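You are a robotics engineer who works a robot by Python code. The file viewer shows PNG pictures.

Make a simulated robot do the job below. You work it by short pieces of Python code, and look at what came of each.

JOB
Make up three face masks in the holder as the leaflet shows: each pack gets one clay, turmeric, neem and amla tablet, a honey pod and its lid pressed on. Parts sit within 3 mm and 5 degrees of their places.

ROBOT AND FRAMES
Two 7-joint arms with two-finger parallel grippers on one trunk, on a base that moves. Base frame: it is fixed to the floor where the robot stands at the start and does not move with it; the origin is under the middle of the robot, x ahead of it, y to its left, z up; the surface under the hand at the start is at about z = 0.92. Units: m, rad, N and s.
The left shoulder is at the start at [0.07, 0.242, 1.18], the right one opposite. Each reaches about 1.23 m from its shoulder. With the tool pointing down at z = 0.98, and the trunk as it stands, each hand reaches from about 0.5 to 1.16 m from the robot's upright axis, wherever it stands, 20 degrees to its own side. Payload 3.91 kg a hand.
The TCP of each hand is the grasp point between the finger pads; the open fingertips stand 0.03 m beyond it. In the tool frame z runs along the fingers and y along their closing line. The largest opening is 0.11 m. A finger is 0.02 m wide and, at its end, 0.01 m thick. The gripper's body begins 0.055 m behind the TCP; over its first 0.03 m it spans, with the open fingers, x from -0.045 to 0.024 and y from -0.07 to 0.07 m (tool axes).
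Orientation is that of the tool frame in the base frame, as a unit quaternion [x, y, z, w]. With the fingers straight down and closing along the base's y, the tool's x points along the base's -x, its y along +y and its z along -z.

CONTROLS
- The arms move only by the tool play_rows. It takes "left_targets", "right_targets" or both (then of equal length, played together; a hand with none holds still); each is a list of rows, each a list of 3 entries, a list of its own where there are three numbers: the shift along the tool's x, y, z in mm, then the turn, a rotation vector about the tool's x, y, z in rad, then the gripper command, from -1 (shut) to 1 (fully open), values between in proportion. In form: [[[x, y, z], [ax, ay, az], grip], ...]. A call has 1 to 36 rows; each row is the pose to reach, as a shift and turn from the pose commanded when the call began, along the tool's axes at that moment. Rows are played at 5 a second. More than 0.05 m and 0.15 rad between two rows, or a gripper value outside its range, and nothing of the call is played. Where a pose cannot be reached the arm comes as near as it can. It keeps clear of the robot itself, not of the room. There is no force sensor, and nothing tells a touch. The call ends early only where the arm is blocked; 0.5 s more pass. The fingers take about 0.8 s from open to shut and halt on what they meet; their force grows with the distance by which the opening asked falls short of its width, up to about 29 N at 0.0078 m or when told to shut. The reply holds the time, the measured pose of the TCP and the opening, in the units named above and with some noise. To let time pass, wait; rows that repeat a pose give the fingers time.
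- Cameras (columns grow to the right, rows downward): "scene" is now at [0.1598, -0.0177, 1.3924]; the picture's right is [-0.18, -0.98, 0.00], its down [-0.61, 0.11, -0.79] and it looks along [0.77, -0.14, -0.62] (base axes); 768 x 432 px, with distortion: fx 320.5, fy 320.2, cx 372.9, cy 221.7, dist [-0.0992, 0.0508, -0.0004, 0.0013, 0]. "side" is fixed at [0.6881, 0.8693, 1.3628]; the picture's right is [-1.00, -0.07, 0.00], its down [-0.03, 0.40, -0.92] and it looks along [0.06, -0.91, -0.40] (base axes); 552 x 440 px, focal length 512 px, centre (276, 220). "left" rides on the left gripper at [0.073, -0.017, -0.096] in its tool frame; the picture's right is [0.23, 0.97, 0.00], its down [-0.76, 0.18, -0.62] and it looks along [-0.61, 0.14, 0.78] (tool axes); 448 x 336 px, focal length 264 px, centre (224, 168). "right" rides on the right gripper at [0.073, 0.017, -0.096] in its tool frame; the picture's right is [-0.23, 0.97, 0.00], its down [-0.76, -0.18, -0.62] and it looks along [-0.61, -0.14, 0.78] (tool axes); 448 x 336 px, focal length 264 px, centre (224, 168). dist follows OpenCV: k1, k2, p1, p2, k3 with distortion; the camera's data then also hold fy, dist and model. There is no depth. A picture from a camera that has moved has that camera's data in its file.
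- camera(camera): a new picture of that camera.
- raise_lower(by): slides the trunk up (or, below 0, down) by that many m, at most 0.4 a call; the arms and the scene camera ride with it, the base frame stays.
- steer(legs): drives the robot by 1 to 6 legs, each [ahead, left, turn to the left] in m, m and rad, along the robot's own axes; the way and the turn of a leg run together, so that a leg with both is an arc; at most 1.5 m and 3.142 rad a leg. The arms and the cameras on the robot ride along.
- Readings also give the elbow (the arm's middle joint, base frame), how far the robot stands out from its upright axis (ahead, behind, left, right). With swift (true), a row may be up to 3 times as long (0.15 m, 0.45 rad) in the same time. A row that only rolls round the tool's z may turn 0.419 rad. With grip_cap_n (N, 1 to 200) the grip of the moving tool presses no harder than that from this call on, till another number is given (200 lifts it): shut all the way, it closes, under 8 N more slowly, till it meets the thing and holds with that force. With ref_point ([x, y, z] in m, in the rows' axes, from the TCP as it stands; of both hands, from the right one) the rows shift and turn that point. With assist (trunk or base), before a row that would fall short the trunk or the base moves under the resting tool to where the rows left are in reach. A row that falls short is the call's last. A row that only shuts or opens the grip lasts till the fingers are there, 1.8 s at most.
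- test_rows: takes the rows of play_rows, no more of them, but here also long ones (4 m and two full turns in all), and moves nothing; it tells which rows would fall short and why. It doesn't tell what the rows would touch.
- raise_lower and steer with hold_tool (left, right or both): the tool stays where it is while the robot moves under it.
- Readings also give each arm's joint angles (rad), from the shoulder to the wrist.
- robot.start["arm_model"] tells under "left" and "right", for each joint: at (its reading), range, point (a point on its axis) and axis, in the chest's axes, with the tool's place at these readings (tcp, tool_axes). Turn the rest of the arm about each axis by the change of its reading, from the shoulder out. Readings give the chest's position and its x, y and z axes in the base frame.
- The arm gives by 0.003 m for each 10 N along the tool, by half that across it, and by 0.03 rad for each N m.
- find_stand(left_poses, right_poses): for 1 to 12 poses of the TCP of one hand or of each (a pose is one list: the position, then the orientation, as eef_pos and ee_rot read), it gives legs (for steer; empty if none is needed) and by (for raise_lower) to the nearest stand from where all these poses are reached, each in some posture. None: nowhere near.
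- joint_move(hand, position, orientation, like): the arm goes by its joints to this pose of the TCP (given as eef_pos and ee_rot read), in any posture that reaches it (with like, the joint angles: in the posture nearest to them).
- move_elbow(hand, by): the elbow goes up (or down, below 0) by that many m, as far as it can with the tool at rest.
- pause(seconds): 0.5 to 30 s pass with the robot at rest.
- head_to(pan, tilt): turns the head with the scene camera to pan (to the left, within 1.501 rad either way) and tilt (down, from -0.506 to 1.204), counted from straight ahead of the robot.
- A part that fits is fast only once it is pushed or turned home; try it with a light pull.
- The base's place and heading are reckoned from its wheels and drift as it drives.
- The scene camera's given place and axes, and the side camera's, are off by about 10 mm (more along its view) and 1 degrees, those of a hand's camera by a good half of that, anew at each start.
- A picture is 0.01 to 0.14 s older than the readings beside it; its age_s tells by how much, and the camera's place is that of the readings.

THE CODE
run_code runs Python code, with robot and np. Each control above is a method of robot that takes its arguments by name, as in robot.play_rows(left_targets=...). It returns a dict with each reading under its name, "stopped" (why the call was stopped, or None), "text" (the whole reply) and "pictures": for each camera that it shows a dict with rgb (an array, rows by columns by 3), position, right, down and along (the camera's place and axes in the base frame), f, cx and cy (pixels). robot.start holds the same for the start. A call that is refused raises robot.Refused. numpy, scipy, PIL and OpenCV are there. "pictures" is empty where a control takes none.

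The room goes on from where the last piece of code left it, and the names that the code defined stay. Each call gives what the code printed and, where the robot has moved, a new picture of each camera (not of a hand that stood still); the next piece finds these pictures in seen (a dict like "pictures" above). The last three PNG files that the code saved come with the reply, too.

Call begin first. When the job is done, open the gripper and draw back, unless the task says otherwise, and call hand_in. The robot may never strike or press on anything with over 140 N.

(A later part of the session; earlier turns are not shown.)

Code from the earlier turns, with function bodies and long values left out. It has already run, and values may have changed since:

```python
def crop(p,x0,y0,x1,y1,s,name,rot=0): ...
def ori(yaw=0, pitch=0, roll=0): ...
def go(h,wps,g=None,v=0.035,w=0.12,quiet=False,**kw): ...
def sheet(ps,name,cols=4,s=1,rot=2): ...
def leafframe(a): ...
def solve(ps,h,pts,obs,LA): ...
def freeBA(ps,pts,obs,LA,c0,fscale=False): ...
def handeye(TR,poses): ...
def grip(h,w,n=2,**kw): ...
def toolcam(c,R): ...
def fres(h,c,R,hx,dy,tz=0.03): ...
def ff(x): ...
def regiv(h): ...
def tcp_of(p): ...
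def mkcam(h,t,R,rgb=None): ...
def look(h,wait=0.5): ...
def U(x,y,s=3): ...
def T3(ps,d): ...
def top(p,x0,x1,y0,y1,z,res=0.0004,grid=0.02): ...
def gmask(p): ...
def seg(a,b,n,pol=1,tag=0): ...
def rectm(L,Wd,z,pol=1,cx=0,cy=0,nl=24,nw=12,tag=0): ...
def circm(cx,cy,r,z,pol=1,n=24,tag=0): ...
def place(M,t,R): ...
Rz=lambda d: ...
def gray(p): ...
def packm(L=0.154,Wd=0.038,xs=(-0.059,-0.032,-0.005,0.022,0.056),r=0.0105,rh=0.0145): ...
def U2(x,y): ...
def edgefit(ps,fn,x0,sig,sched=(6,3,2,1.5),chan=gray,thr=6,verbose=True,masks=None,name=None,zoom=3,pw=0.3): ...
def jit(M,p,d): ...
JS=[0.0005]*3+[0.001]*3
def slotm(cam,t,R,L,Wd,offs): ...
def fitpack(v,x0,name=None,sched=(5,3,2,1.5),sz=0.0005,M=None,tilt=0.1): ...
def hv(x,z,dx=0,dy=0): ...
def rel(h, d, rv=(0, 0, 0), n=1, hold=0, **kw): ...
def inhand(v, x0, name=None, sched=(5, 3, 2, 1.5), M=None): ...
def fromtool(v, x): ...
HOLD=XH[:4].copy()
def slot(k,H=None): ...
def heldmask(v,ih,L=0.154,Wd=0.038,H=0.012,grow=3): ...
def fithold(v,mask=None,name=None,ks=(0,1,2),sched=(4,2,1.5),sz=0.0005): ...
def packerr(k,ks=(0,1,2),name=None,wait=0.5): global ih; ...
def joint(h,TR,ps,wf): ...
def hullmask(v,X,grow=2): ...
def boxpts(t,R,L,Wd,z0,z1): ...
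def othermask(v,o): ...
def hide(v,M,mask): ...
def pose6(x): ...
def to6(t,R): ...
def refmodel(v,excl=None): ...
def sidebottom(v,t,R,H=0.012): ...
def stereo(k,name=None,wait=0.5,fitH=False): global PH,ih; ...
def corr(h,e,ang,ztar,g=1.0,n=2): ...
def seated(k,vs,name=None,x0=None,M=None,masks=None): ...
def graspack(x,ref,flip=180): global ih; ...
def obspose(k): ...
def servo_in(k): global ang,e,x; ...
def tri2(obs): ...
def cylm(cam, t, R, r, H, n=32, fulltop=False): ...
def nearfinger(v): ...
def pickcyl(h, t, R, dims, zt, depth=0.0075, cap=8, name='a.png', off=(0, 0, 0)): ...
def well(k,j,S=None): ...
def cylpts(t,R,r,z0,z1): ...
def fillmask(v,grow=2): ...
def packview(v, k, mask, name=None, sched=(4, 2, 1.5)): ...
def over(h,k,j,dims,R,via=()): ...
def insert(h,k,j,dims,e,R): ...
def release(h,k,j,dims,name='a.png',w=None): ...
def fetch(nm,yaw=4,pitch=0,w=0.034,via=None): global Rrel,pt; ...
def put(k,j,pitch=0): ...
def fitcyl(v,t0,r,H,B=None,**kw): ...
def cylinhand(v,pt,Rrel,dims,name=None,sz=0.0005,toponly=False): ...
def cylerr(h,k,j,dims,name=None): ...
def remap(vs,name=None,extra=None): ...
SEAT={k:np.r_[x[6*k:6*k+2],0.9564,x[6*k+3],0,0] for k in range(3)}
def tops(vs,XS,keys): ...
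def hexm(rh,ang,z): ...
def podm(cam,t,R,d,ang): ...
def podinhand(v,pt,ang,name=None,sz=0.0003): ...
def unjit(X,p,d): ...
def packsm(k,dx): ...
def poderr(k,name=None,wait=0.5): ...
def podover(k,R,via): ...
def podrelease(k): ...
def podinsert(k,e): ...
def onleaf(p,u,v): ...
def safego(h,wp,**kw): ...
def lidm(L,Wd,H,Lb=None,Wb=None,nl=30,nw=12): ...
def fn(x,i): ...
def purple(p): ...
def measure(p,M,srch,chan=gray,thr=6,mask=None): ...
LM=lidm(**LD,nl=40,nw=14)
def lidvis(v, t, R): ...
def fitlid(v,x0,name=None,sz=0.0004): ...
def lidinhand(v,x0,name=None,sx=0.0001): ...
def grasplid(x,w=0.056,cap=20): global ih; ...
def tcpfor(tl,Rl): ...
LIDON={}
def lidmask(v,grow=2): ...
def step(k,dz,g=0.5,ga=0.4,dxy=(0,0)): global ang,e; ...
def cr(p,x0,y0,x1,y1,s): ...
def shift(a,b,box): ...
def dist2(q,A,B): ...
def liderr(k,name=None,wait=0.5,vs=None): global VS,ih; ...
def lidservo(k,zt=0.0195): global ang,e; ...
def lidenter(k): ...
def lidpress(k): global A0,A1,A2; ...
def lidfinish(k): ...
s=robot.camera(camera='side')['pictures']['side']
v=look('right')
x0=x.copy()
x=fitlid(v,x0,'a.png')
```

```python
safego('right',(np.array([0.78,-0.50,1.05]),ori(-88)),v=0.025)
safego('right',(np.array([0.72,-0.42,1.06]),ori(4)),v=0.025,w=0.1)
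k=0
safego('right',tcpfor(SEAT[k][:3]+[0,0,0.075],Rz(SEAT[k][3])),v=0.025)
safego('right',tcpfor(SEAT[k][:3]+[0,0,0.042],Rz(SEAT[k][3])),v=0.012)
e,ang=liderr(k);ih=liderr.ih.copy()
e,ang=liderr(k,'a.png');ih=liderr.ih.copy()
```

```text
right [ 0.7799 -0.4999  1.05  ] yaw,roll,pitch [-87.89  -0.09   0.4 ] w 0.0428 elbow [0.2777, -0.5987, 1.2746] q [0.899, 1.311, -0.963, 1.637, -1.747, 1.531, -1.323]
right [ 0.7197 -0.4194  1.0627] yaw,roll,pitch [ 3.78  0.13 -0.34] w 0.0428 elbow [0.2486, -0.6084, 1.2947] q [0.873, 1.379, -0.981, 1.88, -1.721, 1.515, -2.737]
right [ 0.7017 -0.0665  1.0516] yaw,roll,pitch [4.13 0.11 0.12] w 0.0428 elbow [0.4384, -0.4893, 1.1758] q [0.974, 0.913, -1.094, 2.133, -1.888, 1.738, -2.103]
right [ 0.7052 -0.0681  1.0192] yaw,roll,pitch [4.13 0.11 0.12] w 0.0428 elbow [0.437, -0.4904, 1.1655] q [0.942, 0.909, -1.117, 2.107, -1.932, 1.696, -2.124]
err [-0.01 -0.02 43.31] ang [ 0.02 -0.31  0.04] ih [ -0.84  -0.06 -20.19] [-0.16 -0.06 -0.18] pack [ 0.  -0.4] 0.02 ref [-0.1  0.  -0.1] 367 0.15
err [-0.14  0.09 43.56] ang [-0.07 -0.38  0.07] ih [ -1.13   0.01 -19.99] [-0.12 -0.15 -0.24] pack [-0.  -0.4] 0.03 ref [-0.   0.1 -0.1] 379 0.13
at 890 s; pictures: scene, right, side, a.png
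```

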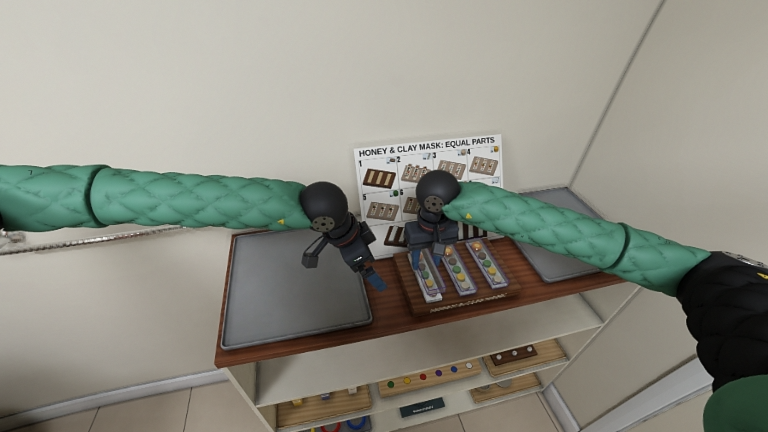

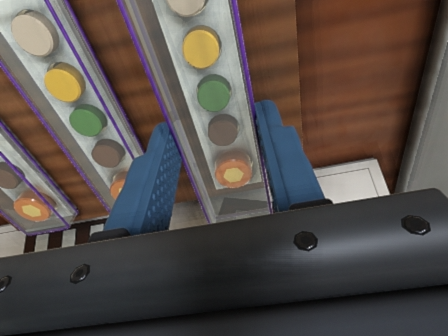

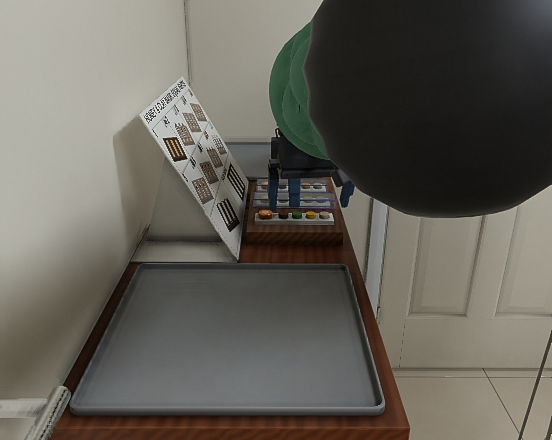

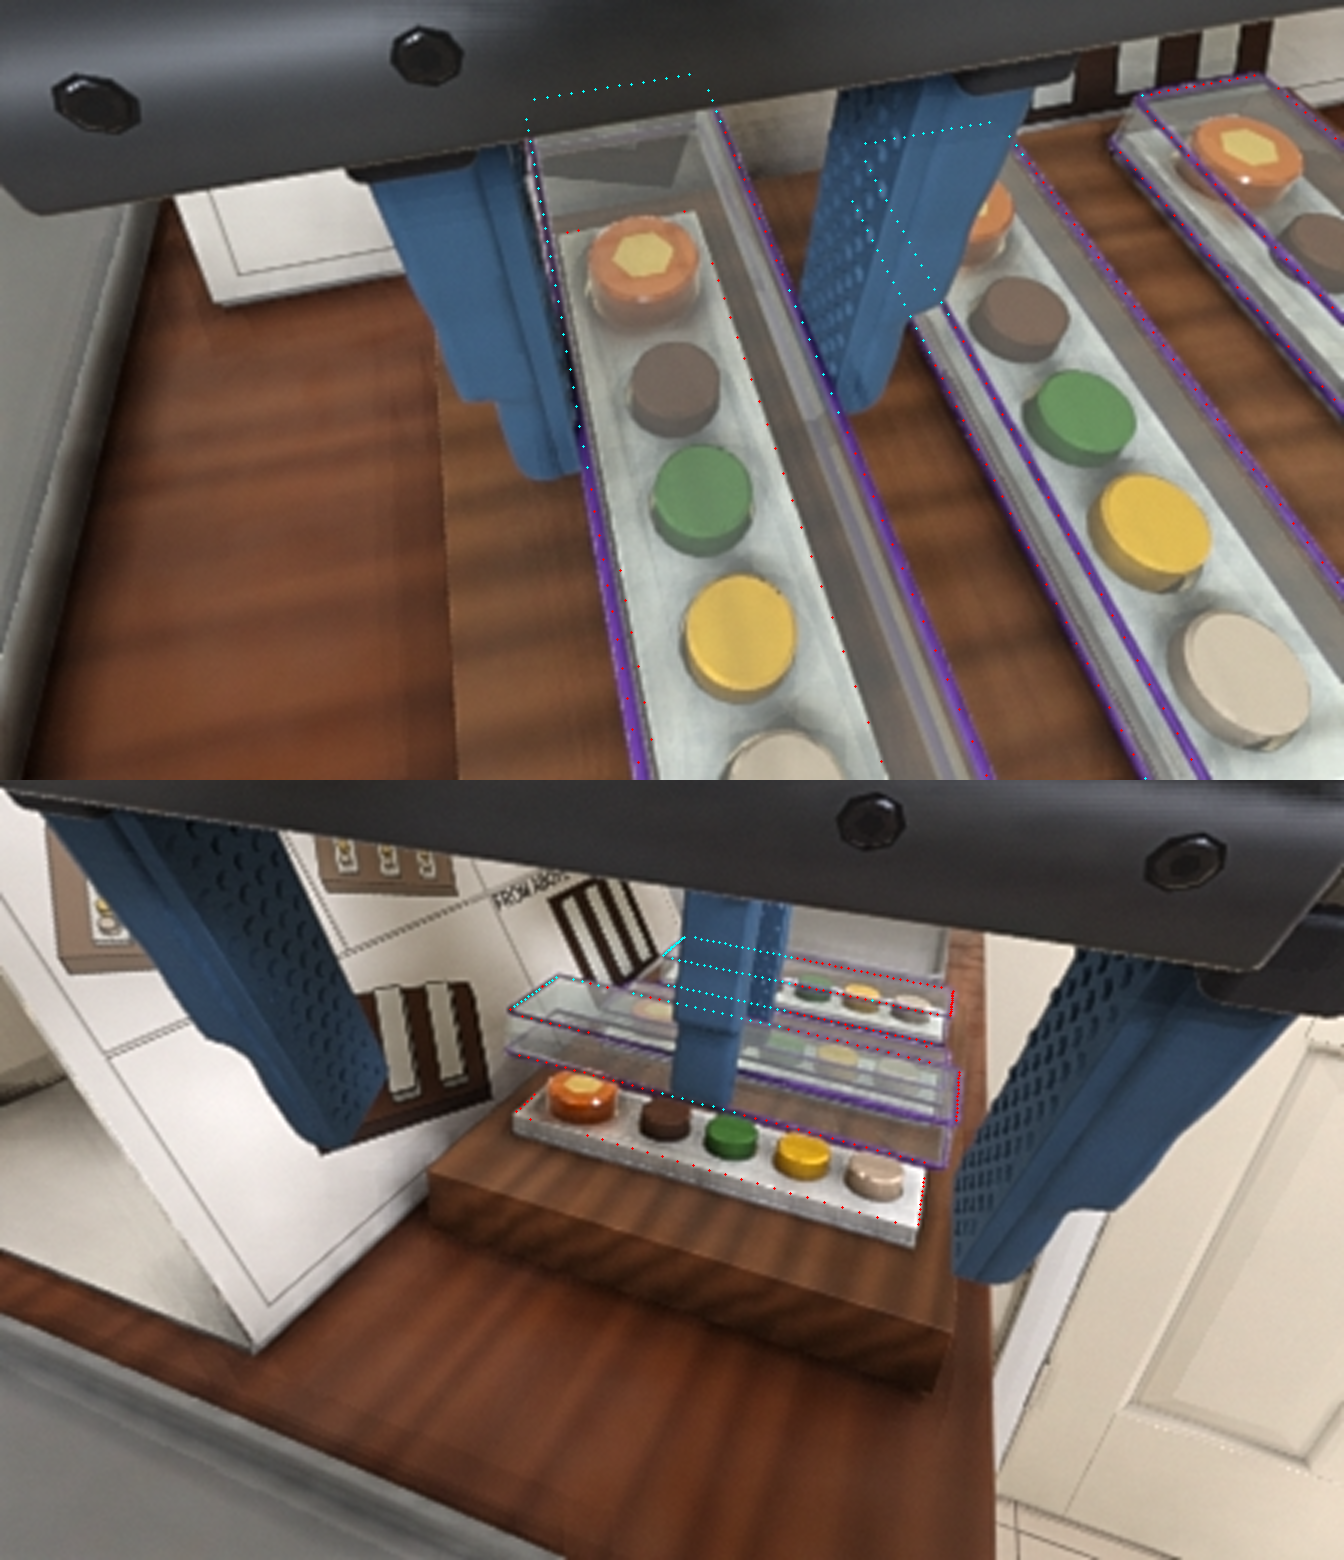

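```python
SEAT[0][1]-=0.0004
e,ang=liderr(0,wait=0)
ok=lidservo(0);print(ok)
if ok: print(lidenter(0))
crop(VS[1],115,90,295,200,7,'b.png',rot=2)
```

```text
err [-0.18  0.2  43.54] ang [-0.14 -0.45  0.14] ih [ -1.25   0.05 -19.95] [-0.08 -0.21 -0.32] pack [-0.  -0.2] 0.0 ref [-0.   0.  -0.1] 389 0.14
err [ 0.67  0.   26.63] ang [-0.19  0.01  0.07] ih [ -1.64   0.01 -20.09] [-0.1  -0.23 -0.41] pack [-0. -0.] -0.01 ref [ 0.   0.1 -0. ] 407 0.17
err [ 0.39  0.33 22.07] ang [-0.42 -0.01  0.13] ih [ -1.27   0.   -20.17] [-0.09 -0.48 -0.41] pack [-0.  -0.1] 0.0 ref [-0.  -0.   0.1] 375 0.16
err [-0.47  0.54 20.16] ang [-0.42 -0.04  0.09] ih [ -0.88   0.03 -20.03] [-0.06 -0.45 -0.46] pack [ 0.1 -0.1] -0.0 ref [-0.   0.1 -0.1] 373 0.17
err [-0.16 -0.25 19.5 ] ang [-0.35 -0.11  0.22] ih [ -1.41   0.02 -20.  ] [-0.07 -0.37 -0.49] pack [-0.   0.1] -0.01 ref [-0.   0.2 -0.2] 352 0.2
True
err [ 0.06 -0.69 18.52] ang [-0.36 -0.06  0.12] ih [ -1.19   0.02 -20.01] [-0.07 -0.35 -0.5 ] pack [-0. -0.] -0.01 ref [-0.  0. -0.] 349 0.17
   tcp z 0.9945 w 0.0428
err [ 0.84 -0.29 17.51] ang [-0.51 -0.03  0.08] ih [ -1.65  -0.01 -20.24] [-0.1  -0.54 -0.46] pack [0.  0.2] 0.04 ref [0.  0.1 0.1] 368 0.18
   tcp z 0.9941 w 0.0428
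err [ 0.08 -0.02 16.52] ang [-0.49 -0.08  0.13] ih [ -1.47   0.   -20.15] [-0.08 -0.56 -0.5 ] pack [ 0. -0.] 0.0 ref [ 0.   0.1 -0. ] 357 0.22
   tcp z 0.9923 w 0.0428
err [-0.55  0.23 15.65] ang [-0.5  -0.07  0.12] ih [ -1.39   0.01 -20.1 ] [-0.08 -0.56 -0.49] pack [ 0.  -0.2] 0.02 ref [-0.   0.2 -0.1] 375 0.18
   tcp z 0.9913 w 0.0428
err [ 0.03  0.52 14.4 ] ang [-0.5  -0.06  0.05] ih [ -1.37   0.03 -20.03] [-0.07 -0.55 -0.44] pack [ 0.  -0.2] 0.05 ref [-0.   0.2 -0.1] 379 0.16
   tcp z 0.9902 w 0.0428
True
at 900 s; pictures: scene, right, side, b.png
```

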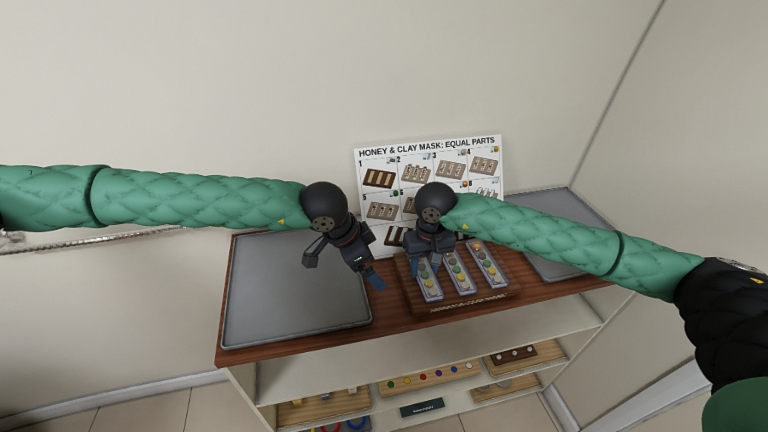

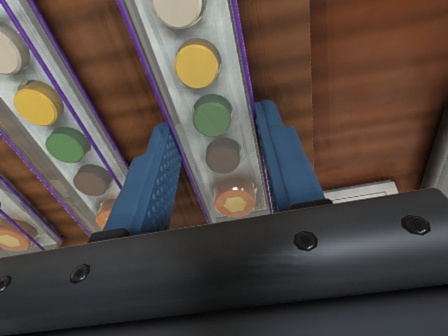

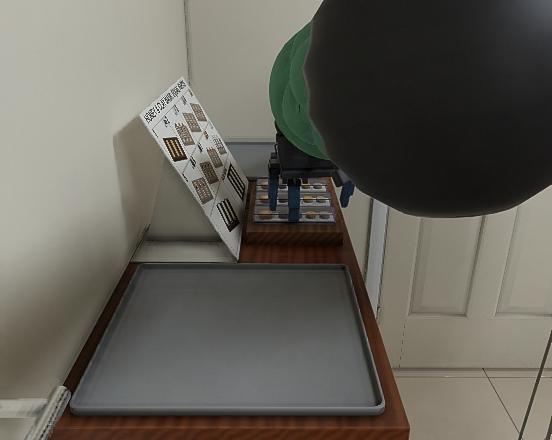

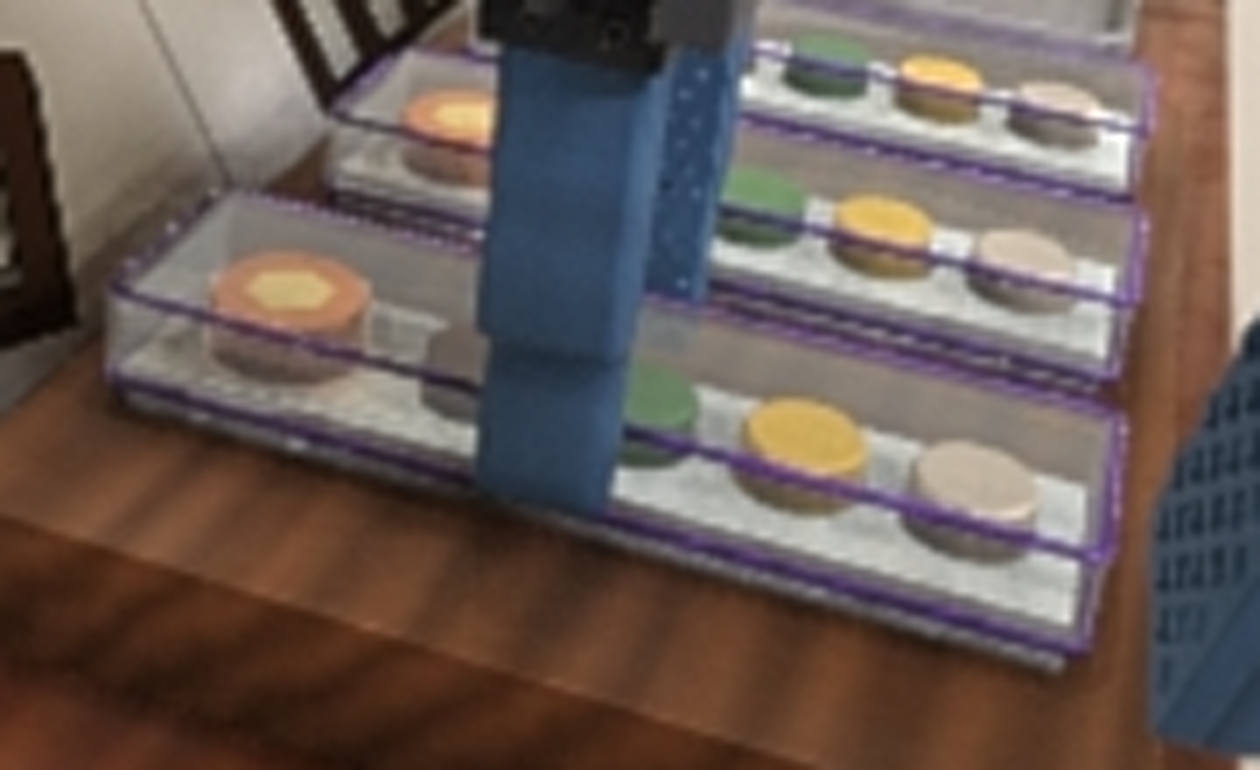

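```python
lidpress(0)
```

```text
err [-0.01 -0.4  13.46] ang [-0.54 -0.09  0.16] ih [ -1.21   0.04 -20.  ] [-0.06 -0.57 -0.51] pack [ 0.  -0.2] 0.02 ref [-0.   0.2 -0.2] 380 0.16
   tcp z 0.9887 w 0.0428
err [ 0.32  0.03 12.03] ang [-0.52 -0.09  0.13] ih [ -1.68   0.02 -20.02] [-0.09 -0.52 -0.45] pack [ 0.  -0.3] 0.02 ref [ 0.   0.2 -0.1] 395 0.15
   tcp z 0.9878 w 0.0428
err [ 0.1  -0.13 13.12] ang [-0.51  0.03  0.02] ih [ -0.94   0.01 -20.03] [-0.09 -0.49 -0.43] pack [ 0.  -0.2] 0.05 ref [-0.   0.1  0.1] 367 0.16
   tcp z 0.9896 w 0.0428
err [ 0.26 -0.05 13.14] ang [-0.55  0.09  0.01] ih [ -0.9   -0.   -20.09] [-0.1  -0.5  -0.37] pack [ 0.  -0.2] 0.05 ref [-0.   0.1  0.1] 368 0.16
   tcp z 0.9896 w 0.0428
err [ 0.38 -0.04 13.06] ang [-0.61  0.12  0.01] ih [ -0.93   0.   -20.1 ] [-0.1  -0.55 -0.35] pack [ 0.  -0.2] 0.05 ref [-0.   0.1  0.1] 372 0.15
   tcp z 0.9895 w 0.0428
err [ 0.54 -0.21 12.89] ang [-0.47  0.05  0.05] ih [ -0.89   0.02 -20.02] [-0.08 -0.49 -0.41] pack [ 0.  -0.2] 0.05 ref [-0.1  0.1  0.1] 371 0.15
   tcp z 0.9894 w 0.0428
err [ 0.74  0.15 12.76] ang [-0.57  0.08  0.07] ih [ -1.11   0.02 -20.  ] [-0.08 -0.5  -0.38] pack [ 0.  -0.4] 0.03 ref [-0.1  0.3 -0.1] 390 0.15
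   tcp z 0.9883 w 0.0428
err [ 0.75  0.16 12.78] ang [-0.57  0.05  0.08] ih [ -1.1    0.02 -19.99] [-0.07 -0.5  -0.4 ] pack [ 0.  -0.4] 0.02 ref [-0.1  0.3 -0.1] 405 0.14
   tcp z 0.9883 w 0.0428
err [ 0.75  0.24 13.53] ang [-0.5  -0.04  0.12] ih [ -1.54   0.03 -20.04] [-0.08 -0.56 -0.45] pack [ 0. -0.] 0.05 ref [-0.   0.2 -0.2] 383 0.17
   tcp z 0.9893 w 0.0428
err [-0.09  0.13 15.73] ang [-0.46 -0.03  0.06] ih [ -1.38   0.03 -19.97] [-0.08 -0.49 -0.41] pack [ 0.  -0.5] 0.04 ref [-0.   0.2 -0.2] 353 0.18
   tcp z 0.9913 w 0.0428
own yellow [-0.03  0.08] [-0.04  0.08]
own pod [-0.09 -0.12] [-0.05 -0.11]
neighbour [ 0.04 -0.47] [ 3.36 -1.6 ]
at 910 s; pictures: scene, side, b.png
```

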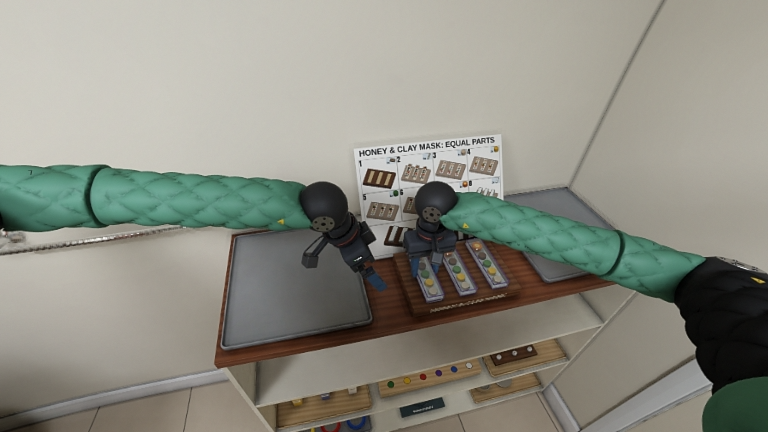

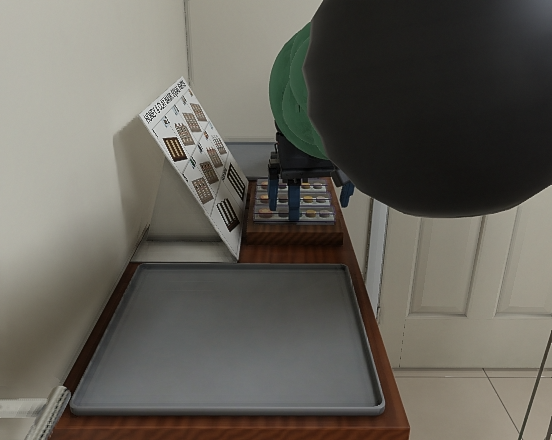

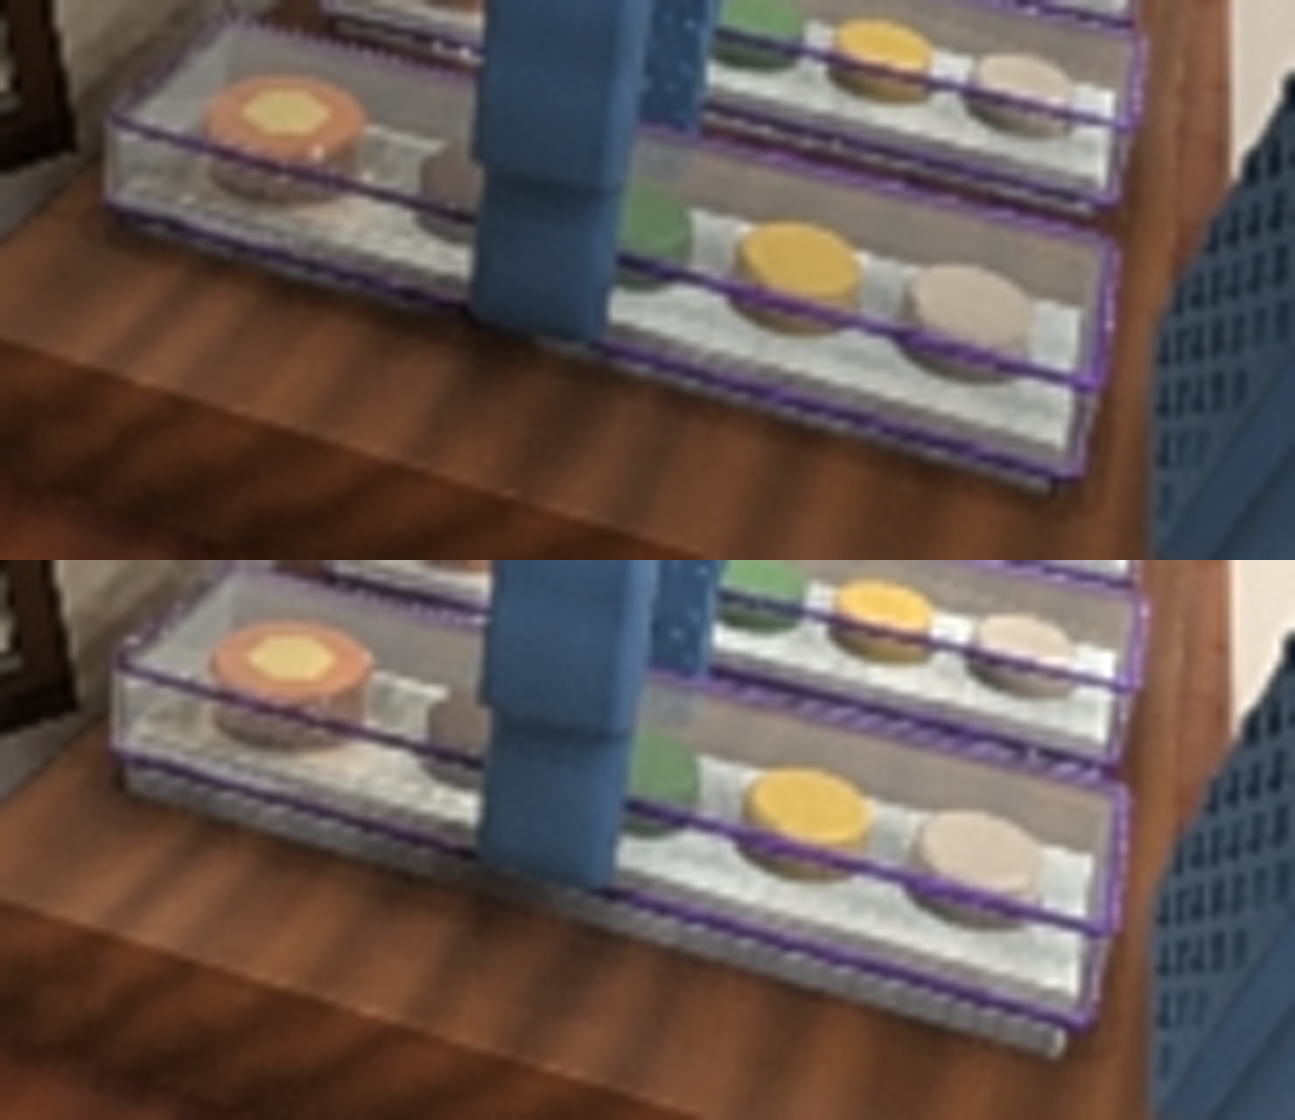

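```python
step(0,0.0015,g=0.0,ga=0.0)
lidfinish(0)
safego('right',(np.array([0.675,-0.153,1.10]),ori(4)),g=1.0,v=0.02)
v=look('right');o=look('left',0);vs=[v,o]
kk=[[lidvis(q,*pose6(LIDON[k])) for k in range(3)] for q in vs]
fn=lambda x,i:jit(np.vstack([place(LM[kk[i][k]],*pose6(x[6*k:6*k+6])) for k in range(3)]),vs[i],x[18+6*i:][:6])
x=edgefit(vs,fn,np.r_[LIDON[0],LIDON[1],LIDON[2],np.zeros(12)],np.r_[([0.002]*3+[1]*3)*3,JS*2],sched=(3,2,1.5),pw=1,name='a.png')
for k in range(3):
    xx=x[6*k:6*k+6];print(k,'lid - slot (mm)',np.round(Rz(HOLD[3]).inv().apply(xx[:3]-slot(k))*1000,2),'z above seated pack top',round((xx[2]-SEAT[k][2])*1000,2),'yaw',round(xx[3]-HOLD[3],2),'tilt',np.round(xx[4:],2))
sheet([v],'b.png',cols=1,s=3)
```

```text
err [-0.57  0.18 14.43] ang [-0.41 -0.05  0.07] ih [ -1.52   0.03 -19.92] [-0.08 -0.42 -0.46] pack [ 0.  -0.4] 0.06 ref [-0.   0.1 -0.2] 357 0.19
   tcp z 0.9899 w 0.0428
err [-0.11  0.1  12.74] ang [-0.54  0.04  0.12] ih [ -1.91   0.02 -20.02] [-0.08 -0.49 -0.42] pack [ 0.  -0.4] 0.02 ref [-0.   0.2 -0.1] 392 0.16
   tcp z 0.9883 w 0.0428
[ 0.7044 -0.0681  0.9691  4.0363 -0.5396  0.0367]
0.0566
right [ 0.6749 -0.153   1.1018] yaw,roll,pitch [ 3.55  0.23 -0.11] w 0.1101 elbow [0.3732, -0.5493, 1.2233] q [0.986, 1.098, -1.025, 2.203, -1.777, 1.728, -2.185]
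n 734 med|r| 0.13 inl 705
0 lid - slot (mm) [ 0.34 -0.13 20.18] z above seated pack top 12.93 yaw -0.06 tilt [-0.67 -0.  ]
1 lid - slot (mm) [-0.4   0.02 20.68] z above seated pack top 13.42 yaw -0.39 tilt [-1.44  0.02]
2 lid - slot (mm) [-0.17 -0.46 20.4 ] z above seated pack top 13.15 yaw -0.12 tilt [-0.58  0.13]
at 917 s; pictures: scene, right, side, a.png, b.png
```

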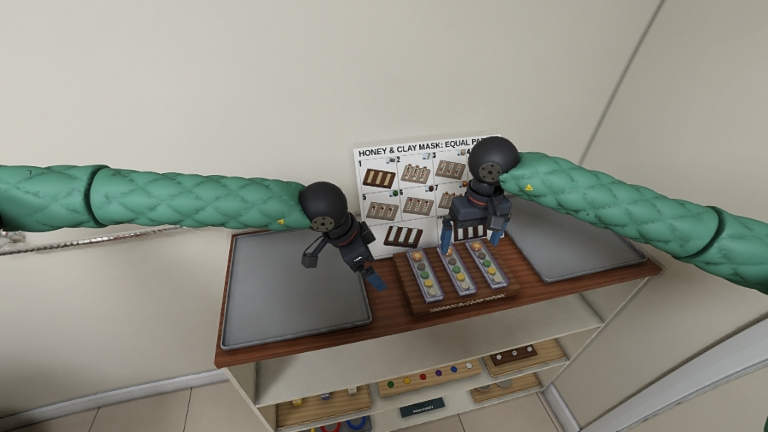

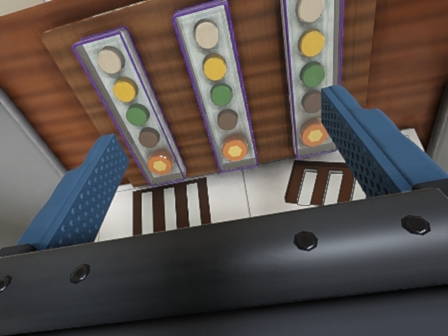

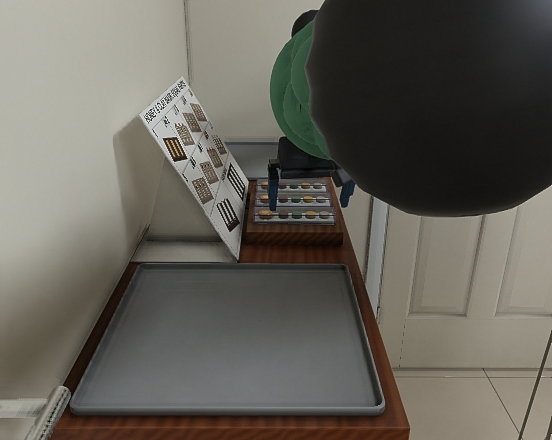

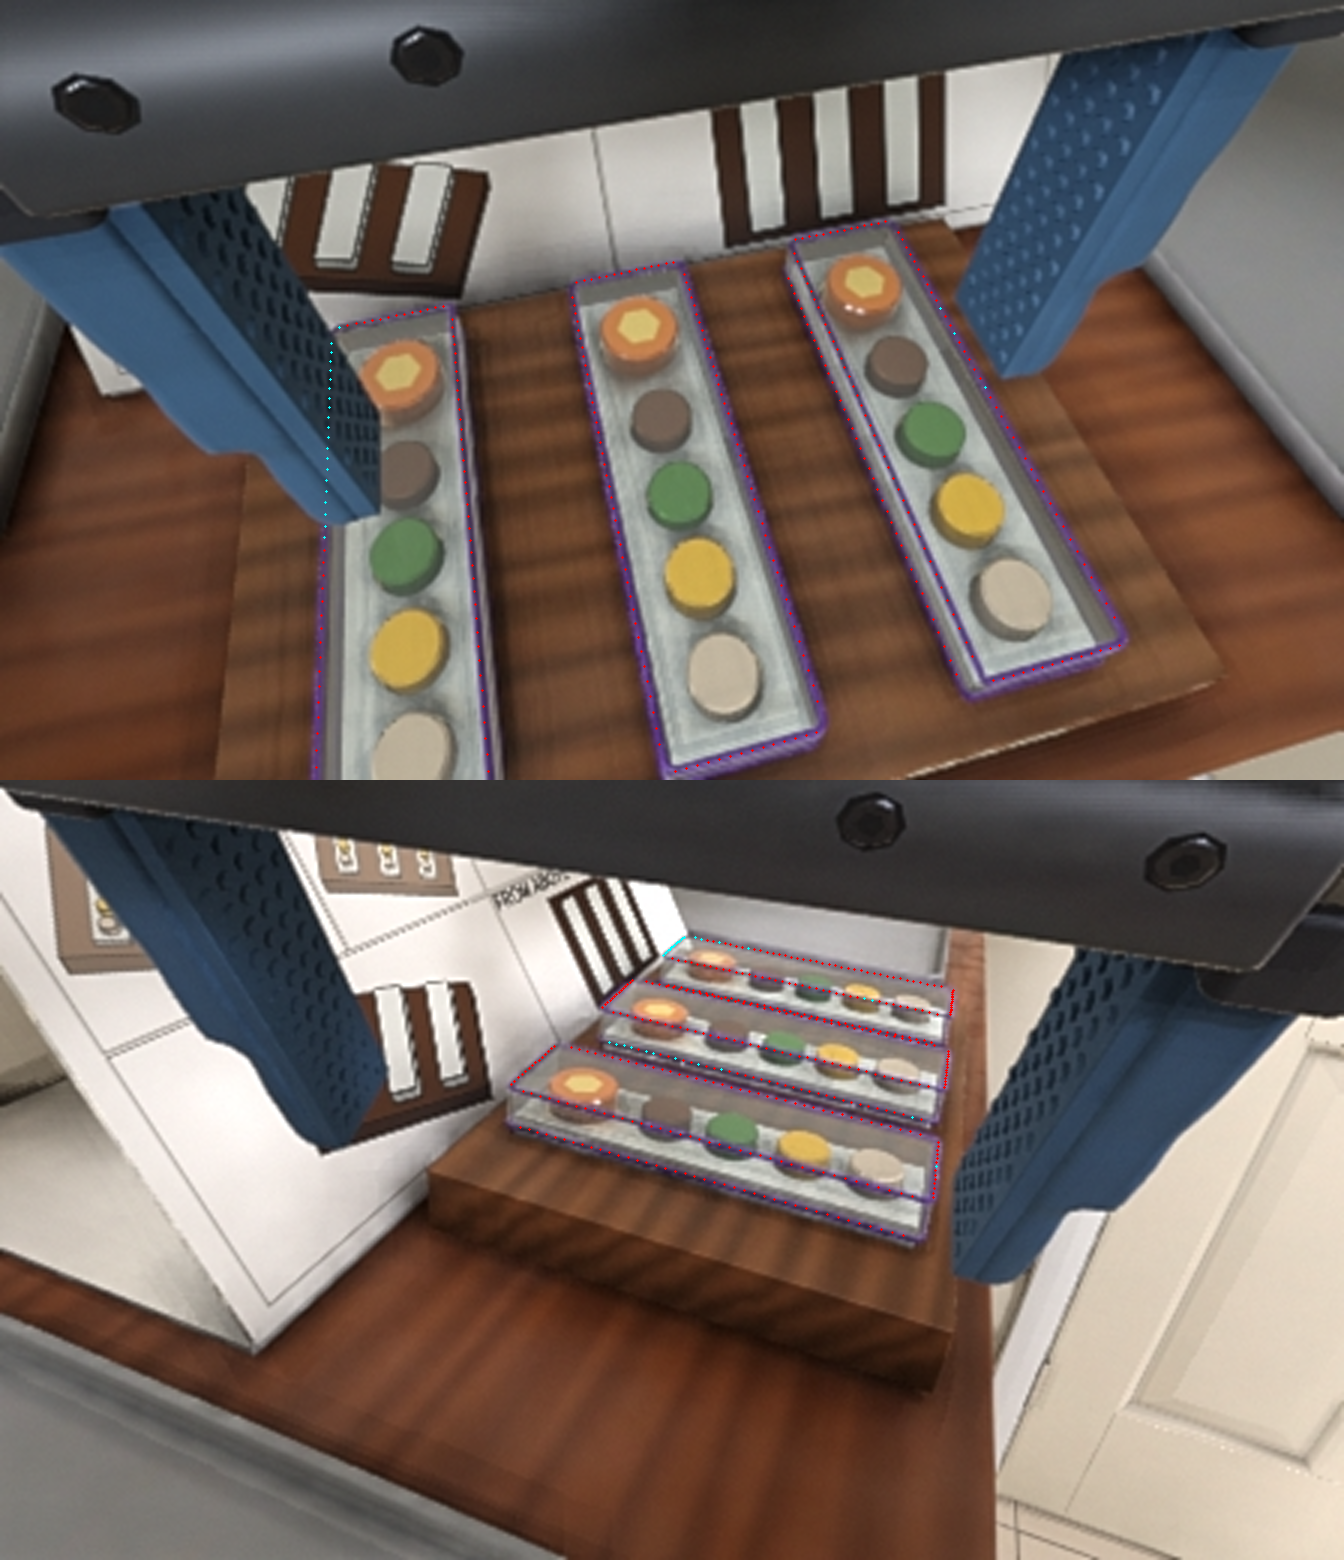

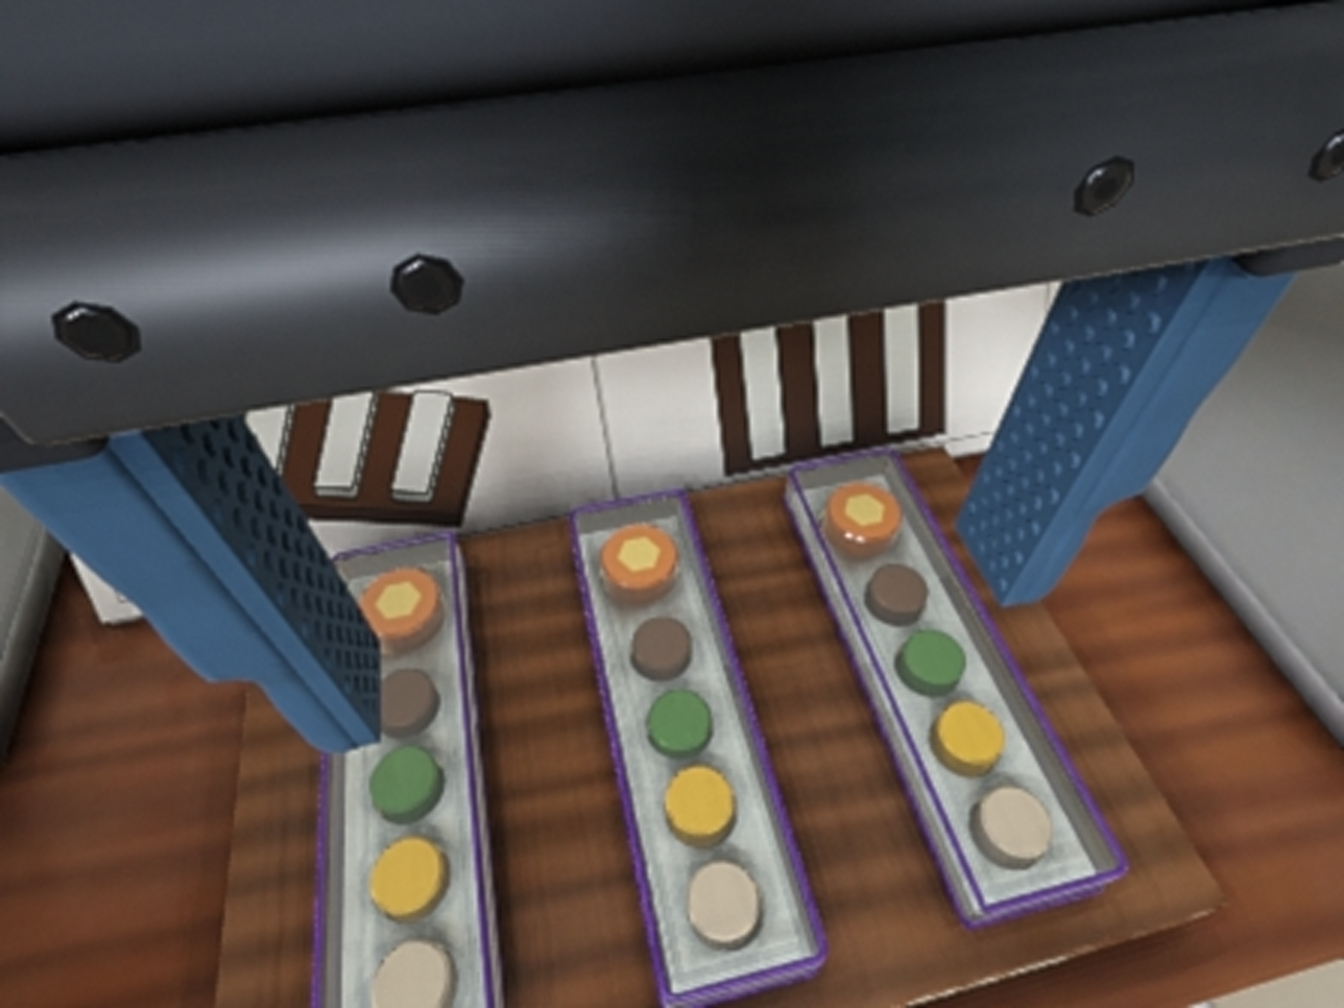

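```python
safego('left',(np.array([0.62,0.28,1.16]),ori(-60,10)),g=1.0,v=0.03)
safego('right',(np.array([0.62,-0.36,1.16]),ori(-10)),g=1.0,v=0.03)
robot.pause(seconds=2)
s=robot.camera(camera='scene')['pictures']['scene'];crop(s,340,120,540,325,6,'a.png')
s=robot.camera(camera='side')['pictures']['side'];crop(s,230,160,360,255,8,'b.png')
```

```text
left [0.6181 0.2815 1.1583] yaw,roll,pitch [-59.99  -0.23   9.93] w 0.1103 elbow [0.4951, 0.7994, 1.4156] q [1.73, 0.89, -1.778, 2.354, -1.635, 1.279, -2.723]
right [ 0.621  -0.359   1.1604] yaw,roll,pitch [-9.76 -0.12 -0.1 ] w 0.1101 elbow [0.1924, -0.6229, 1.3494] q [0.918, 1.527, -0.92, 2.173, -1.6, 1.585, -2.332]
at 924 s; pictures: scene, right, left, side, a.png, b.png
```

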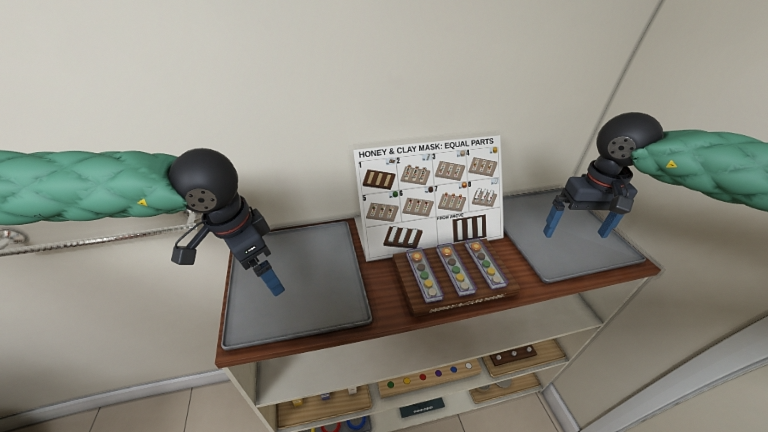

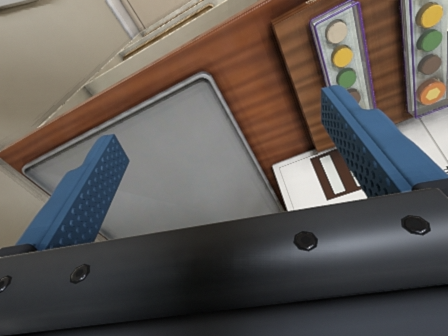

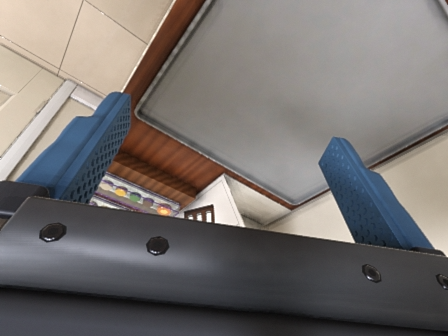

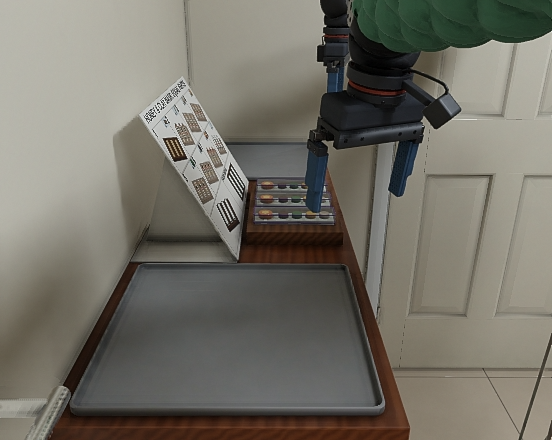

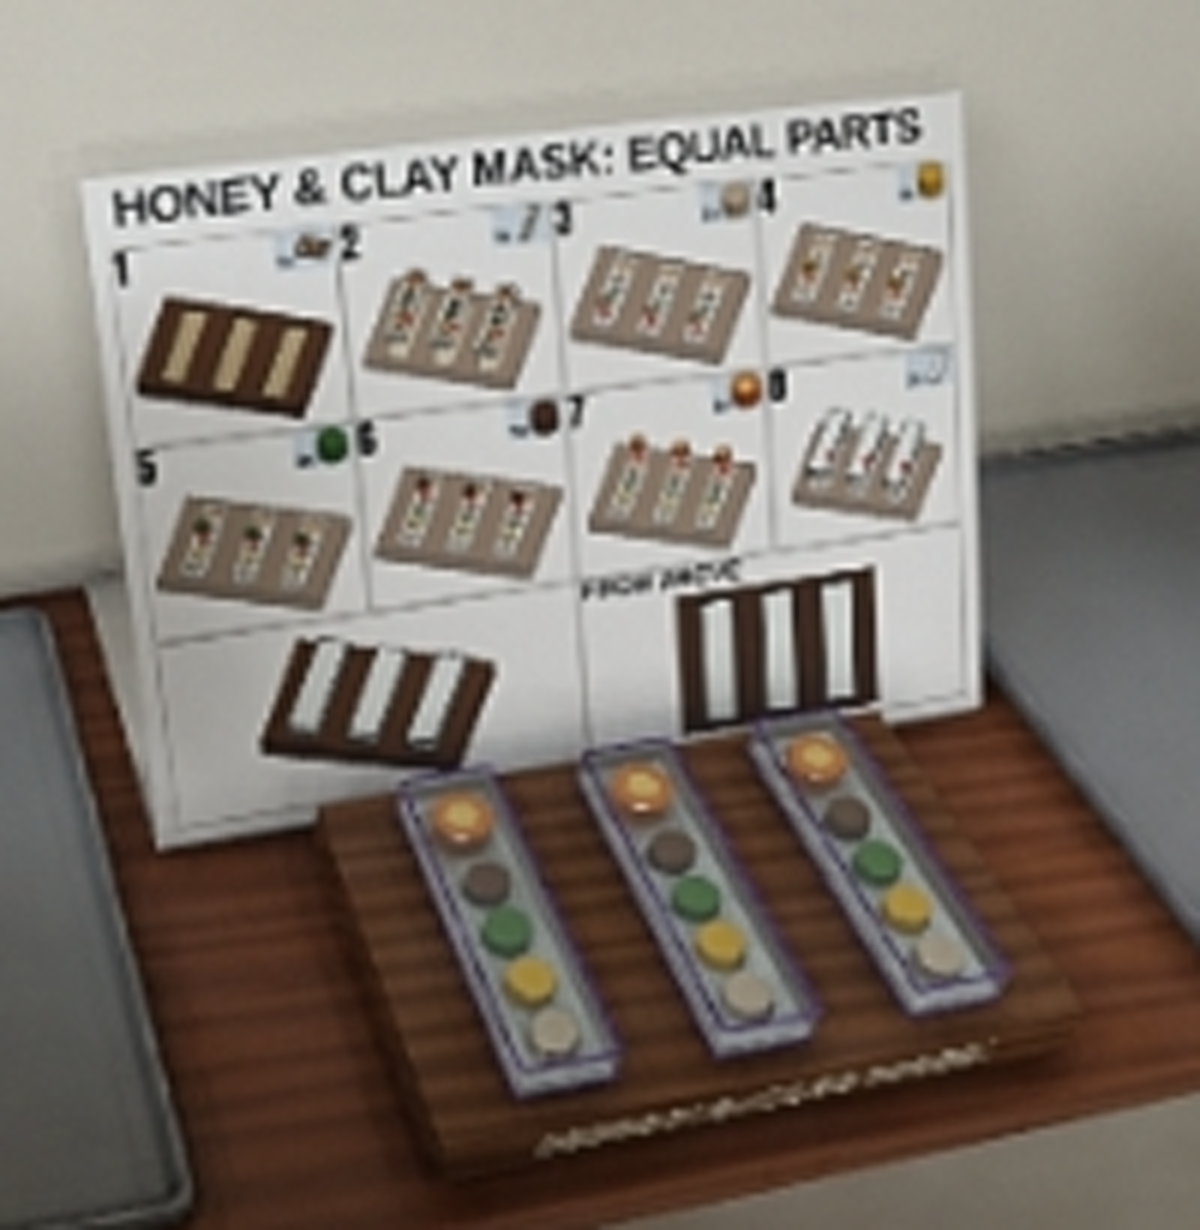

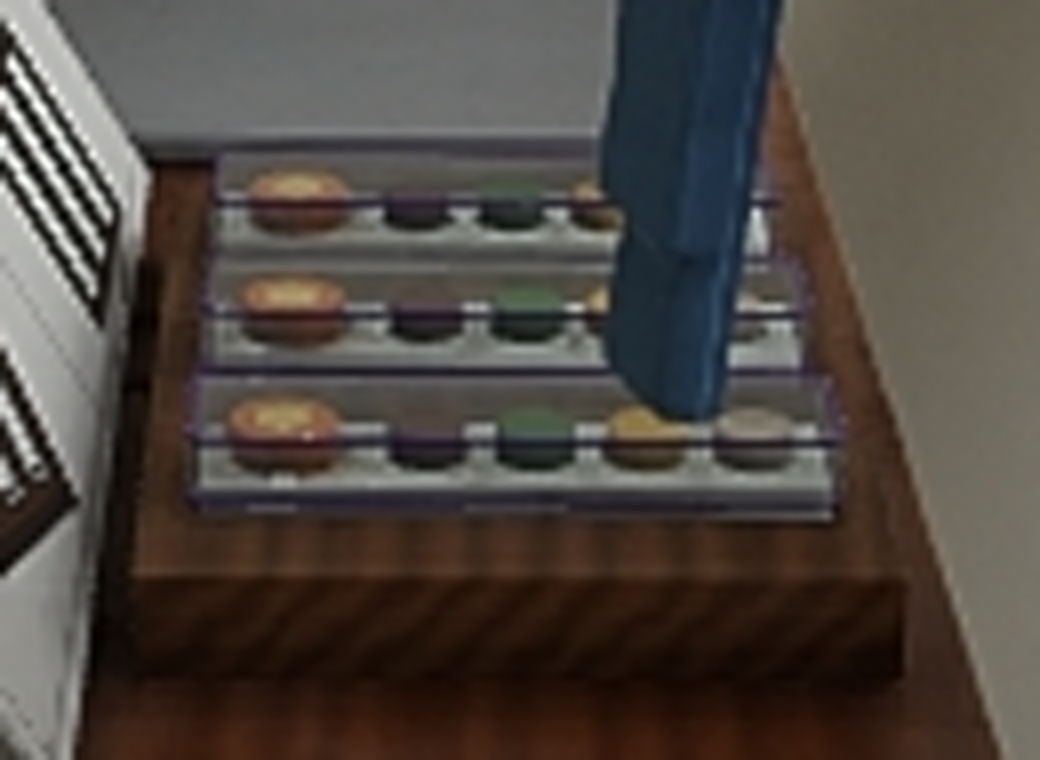

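Request:
hand_in()

```text
Handed in.
```

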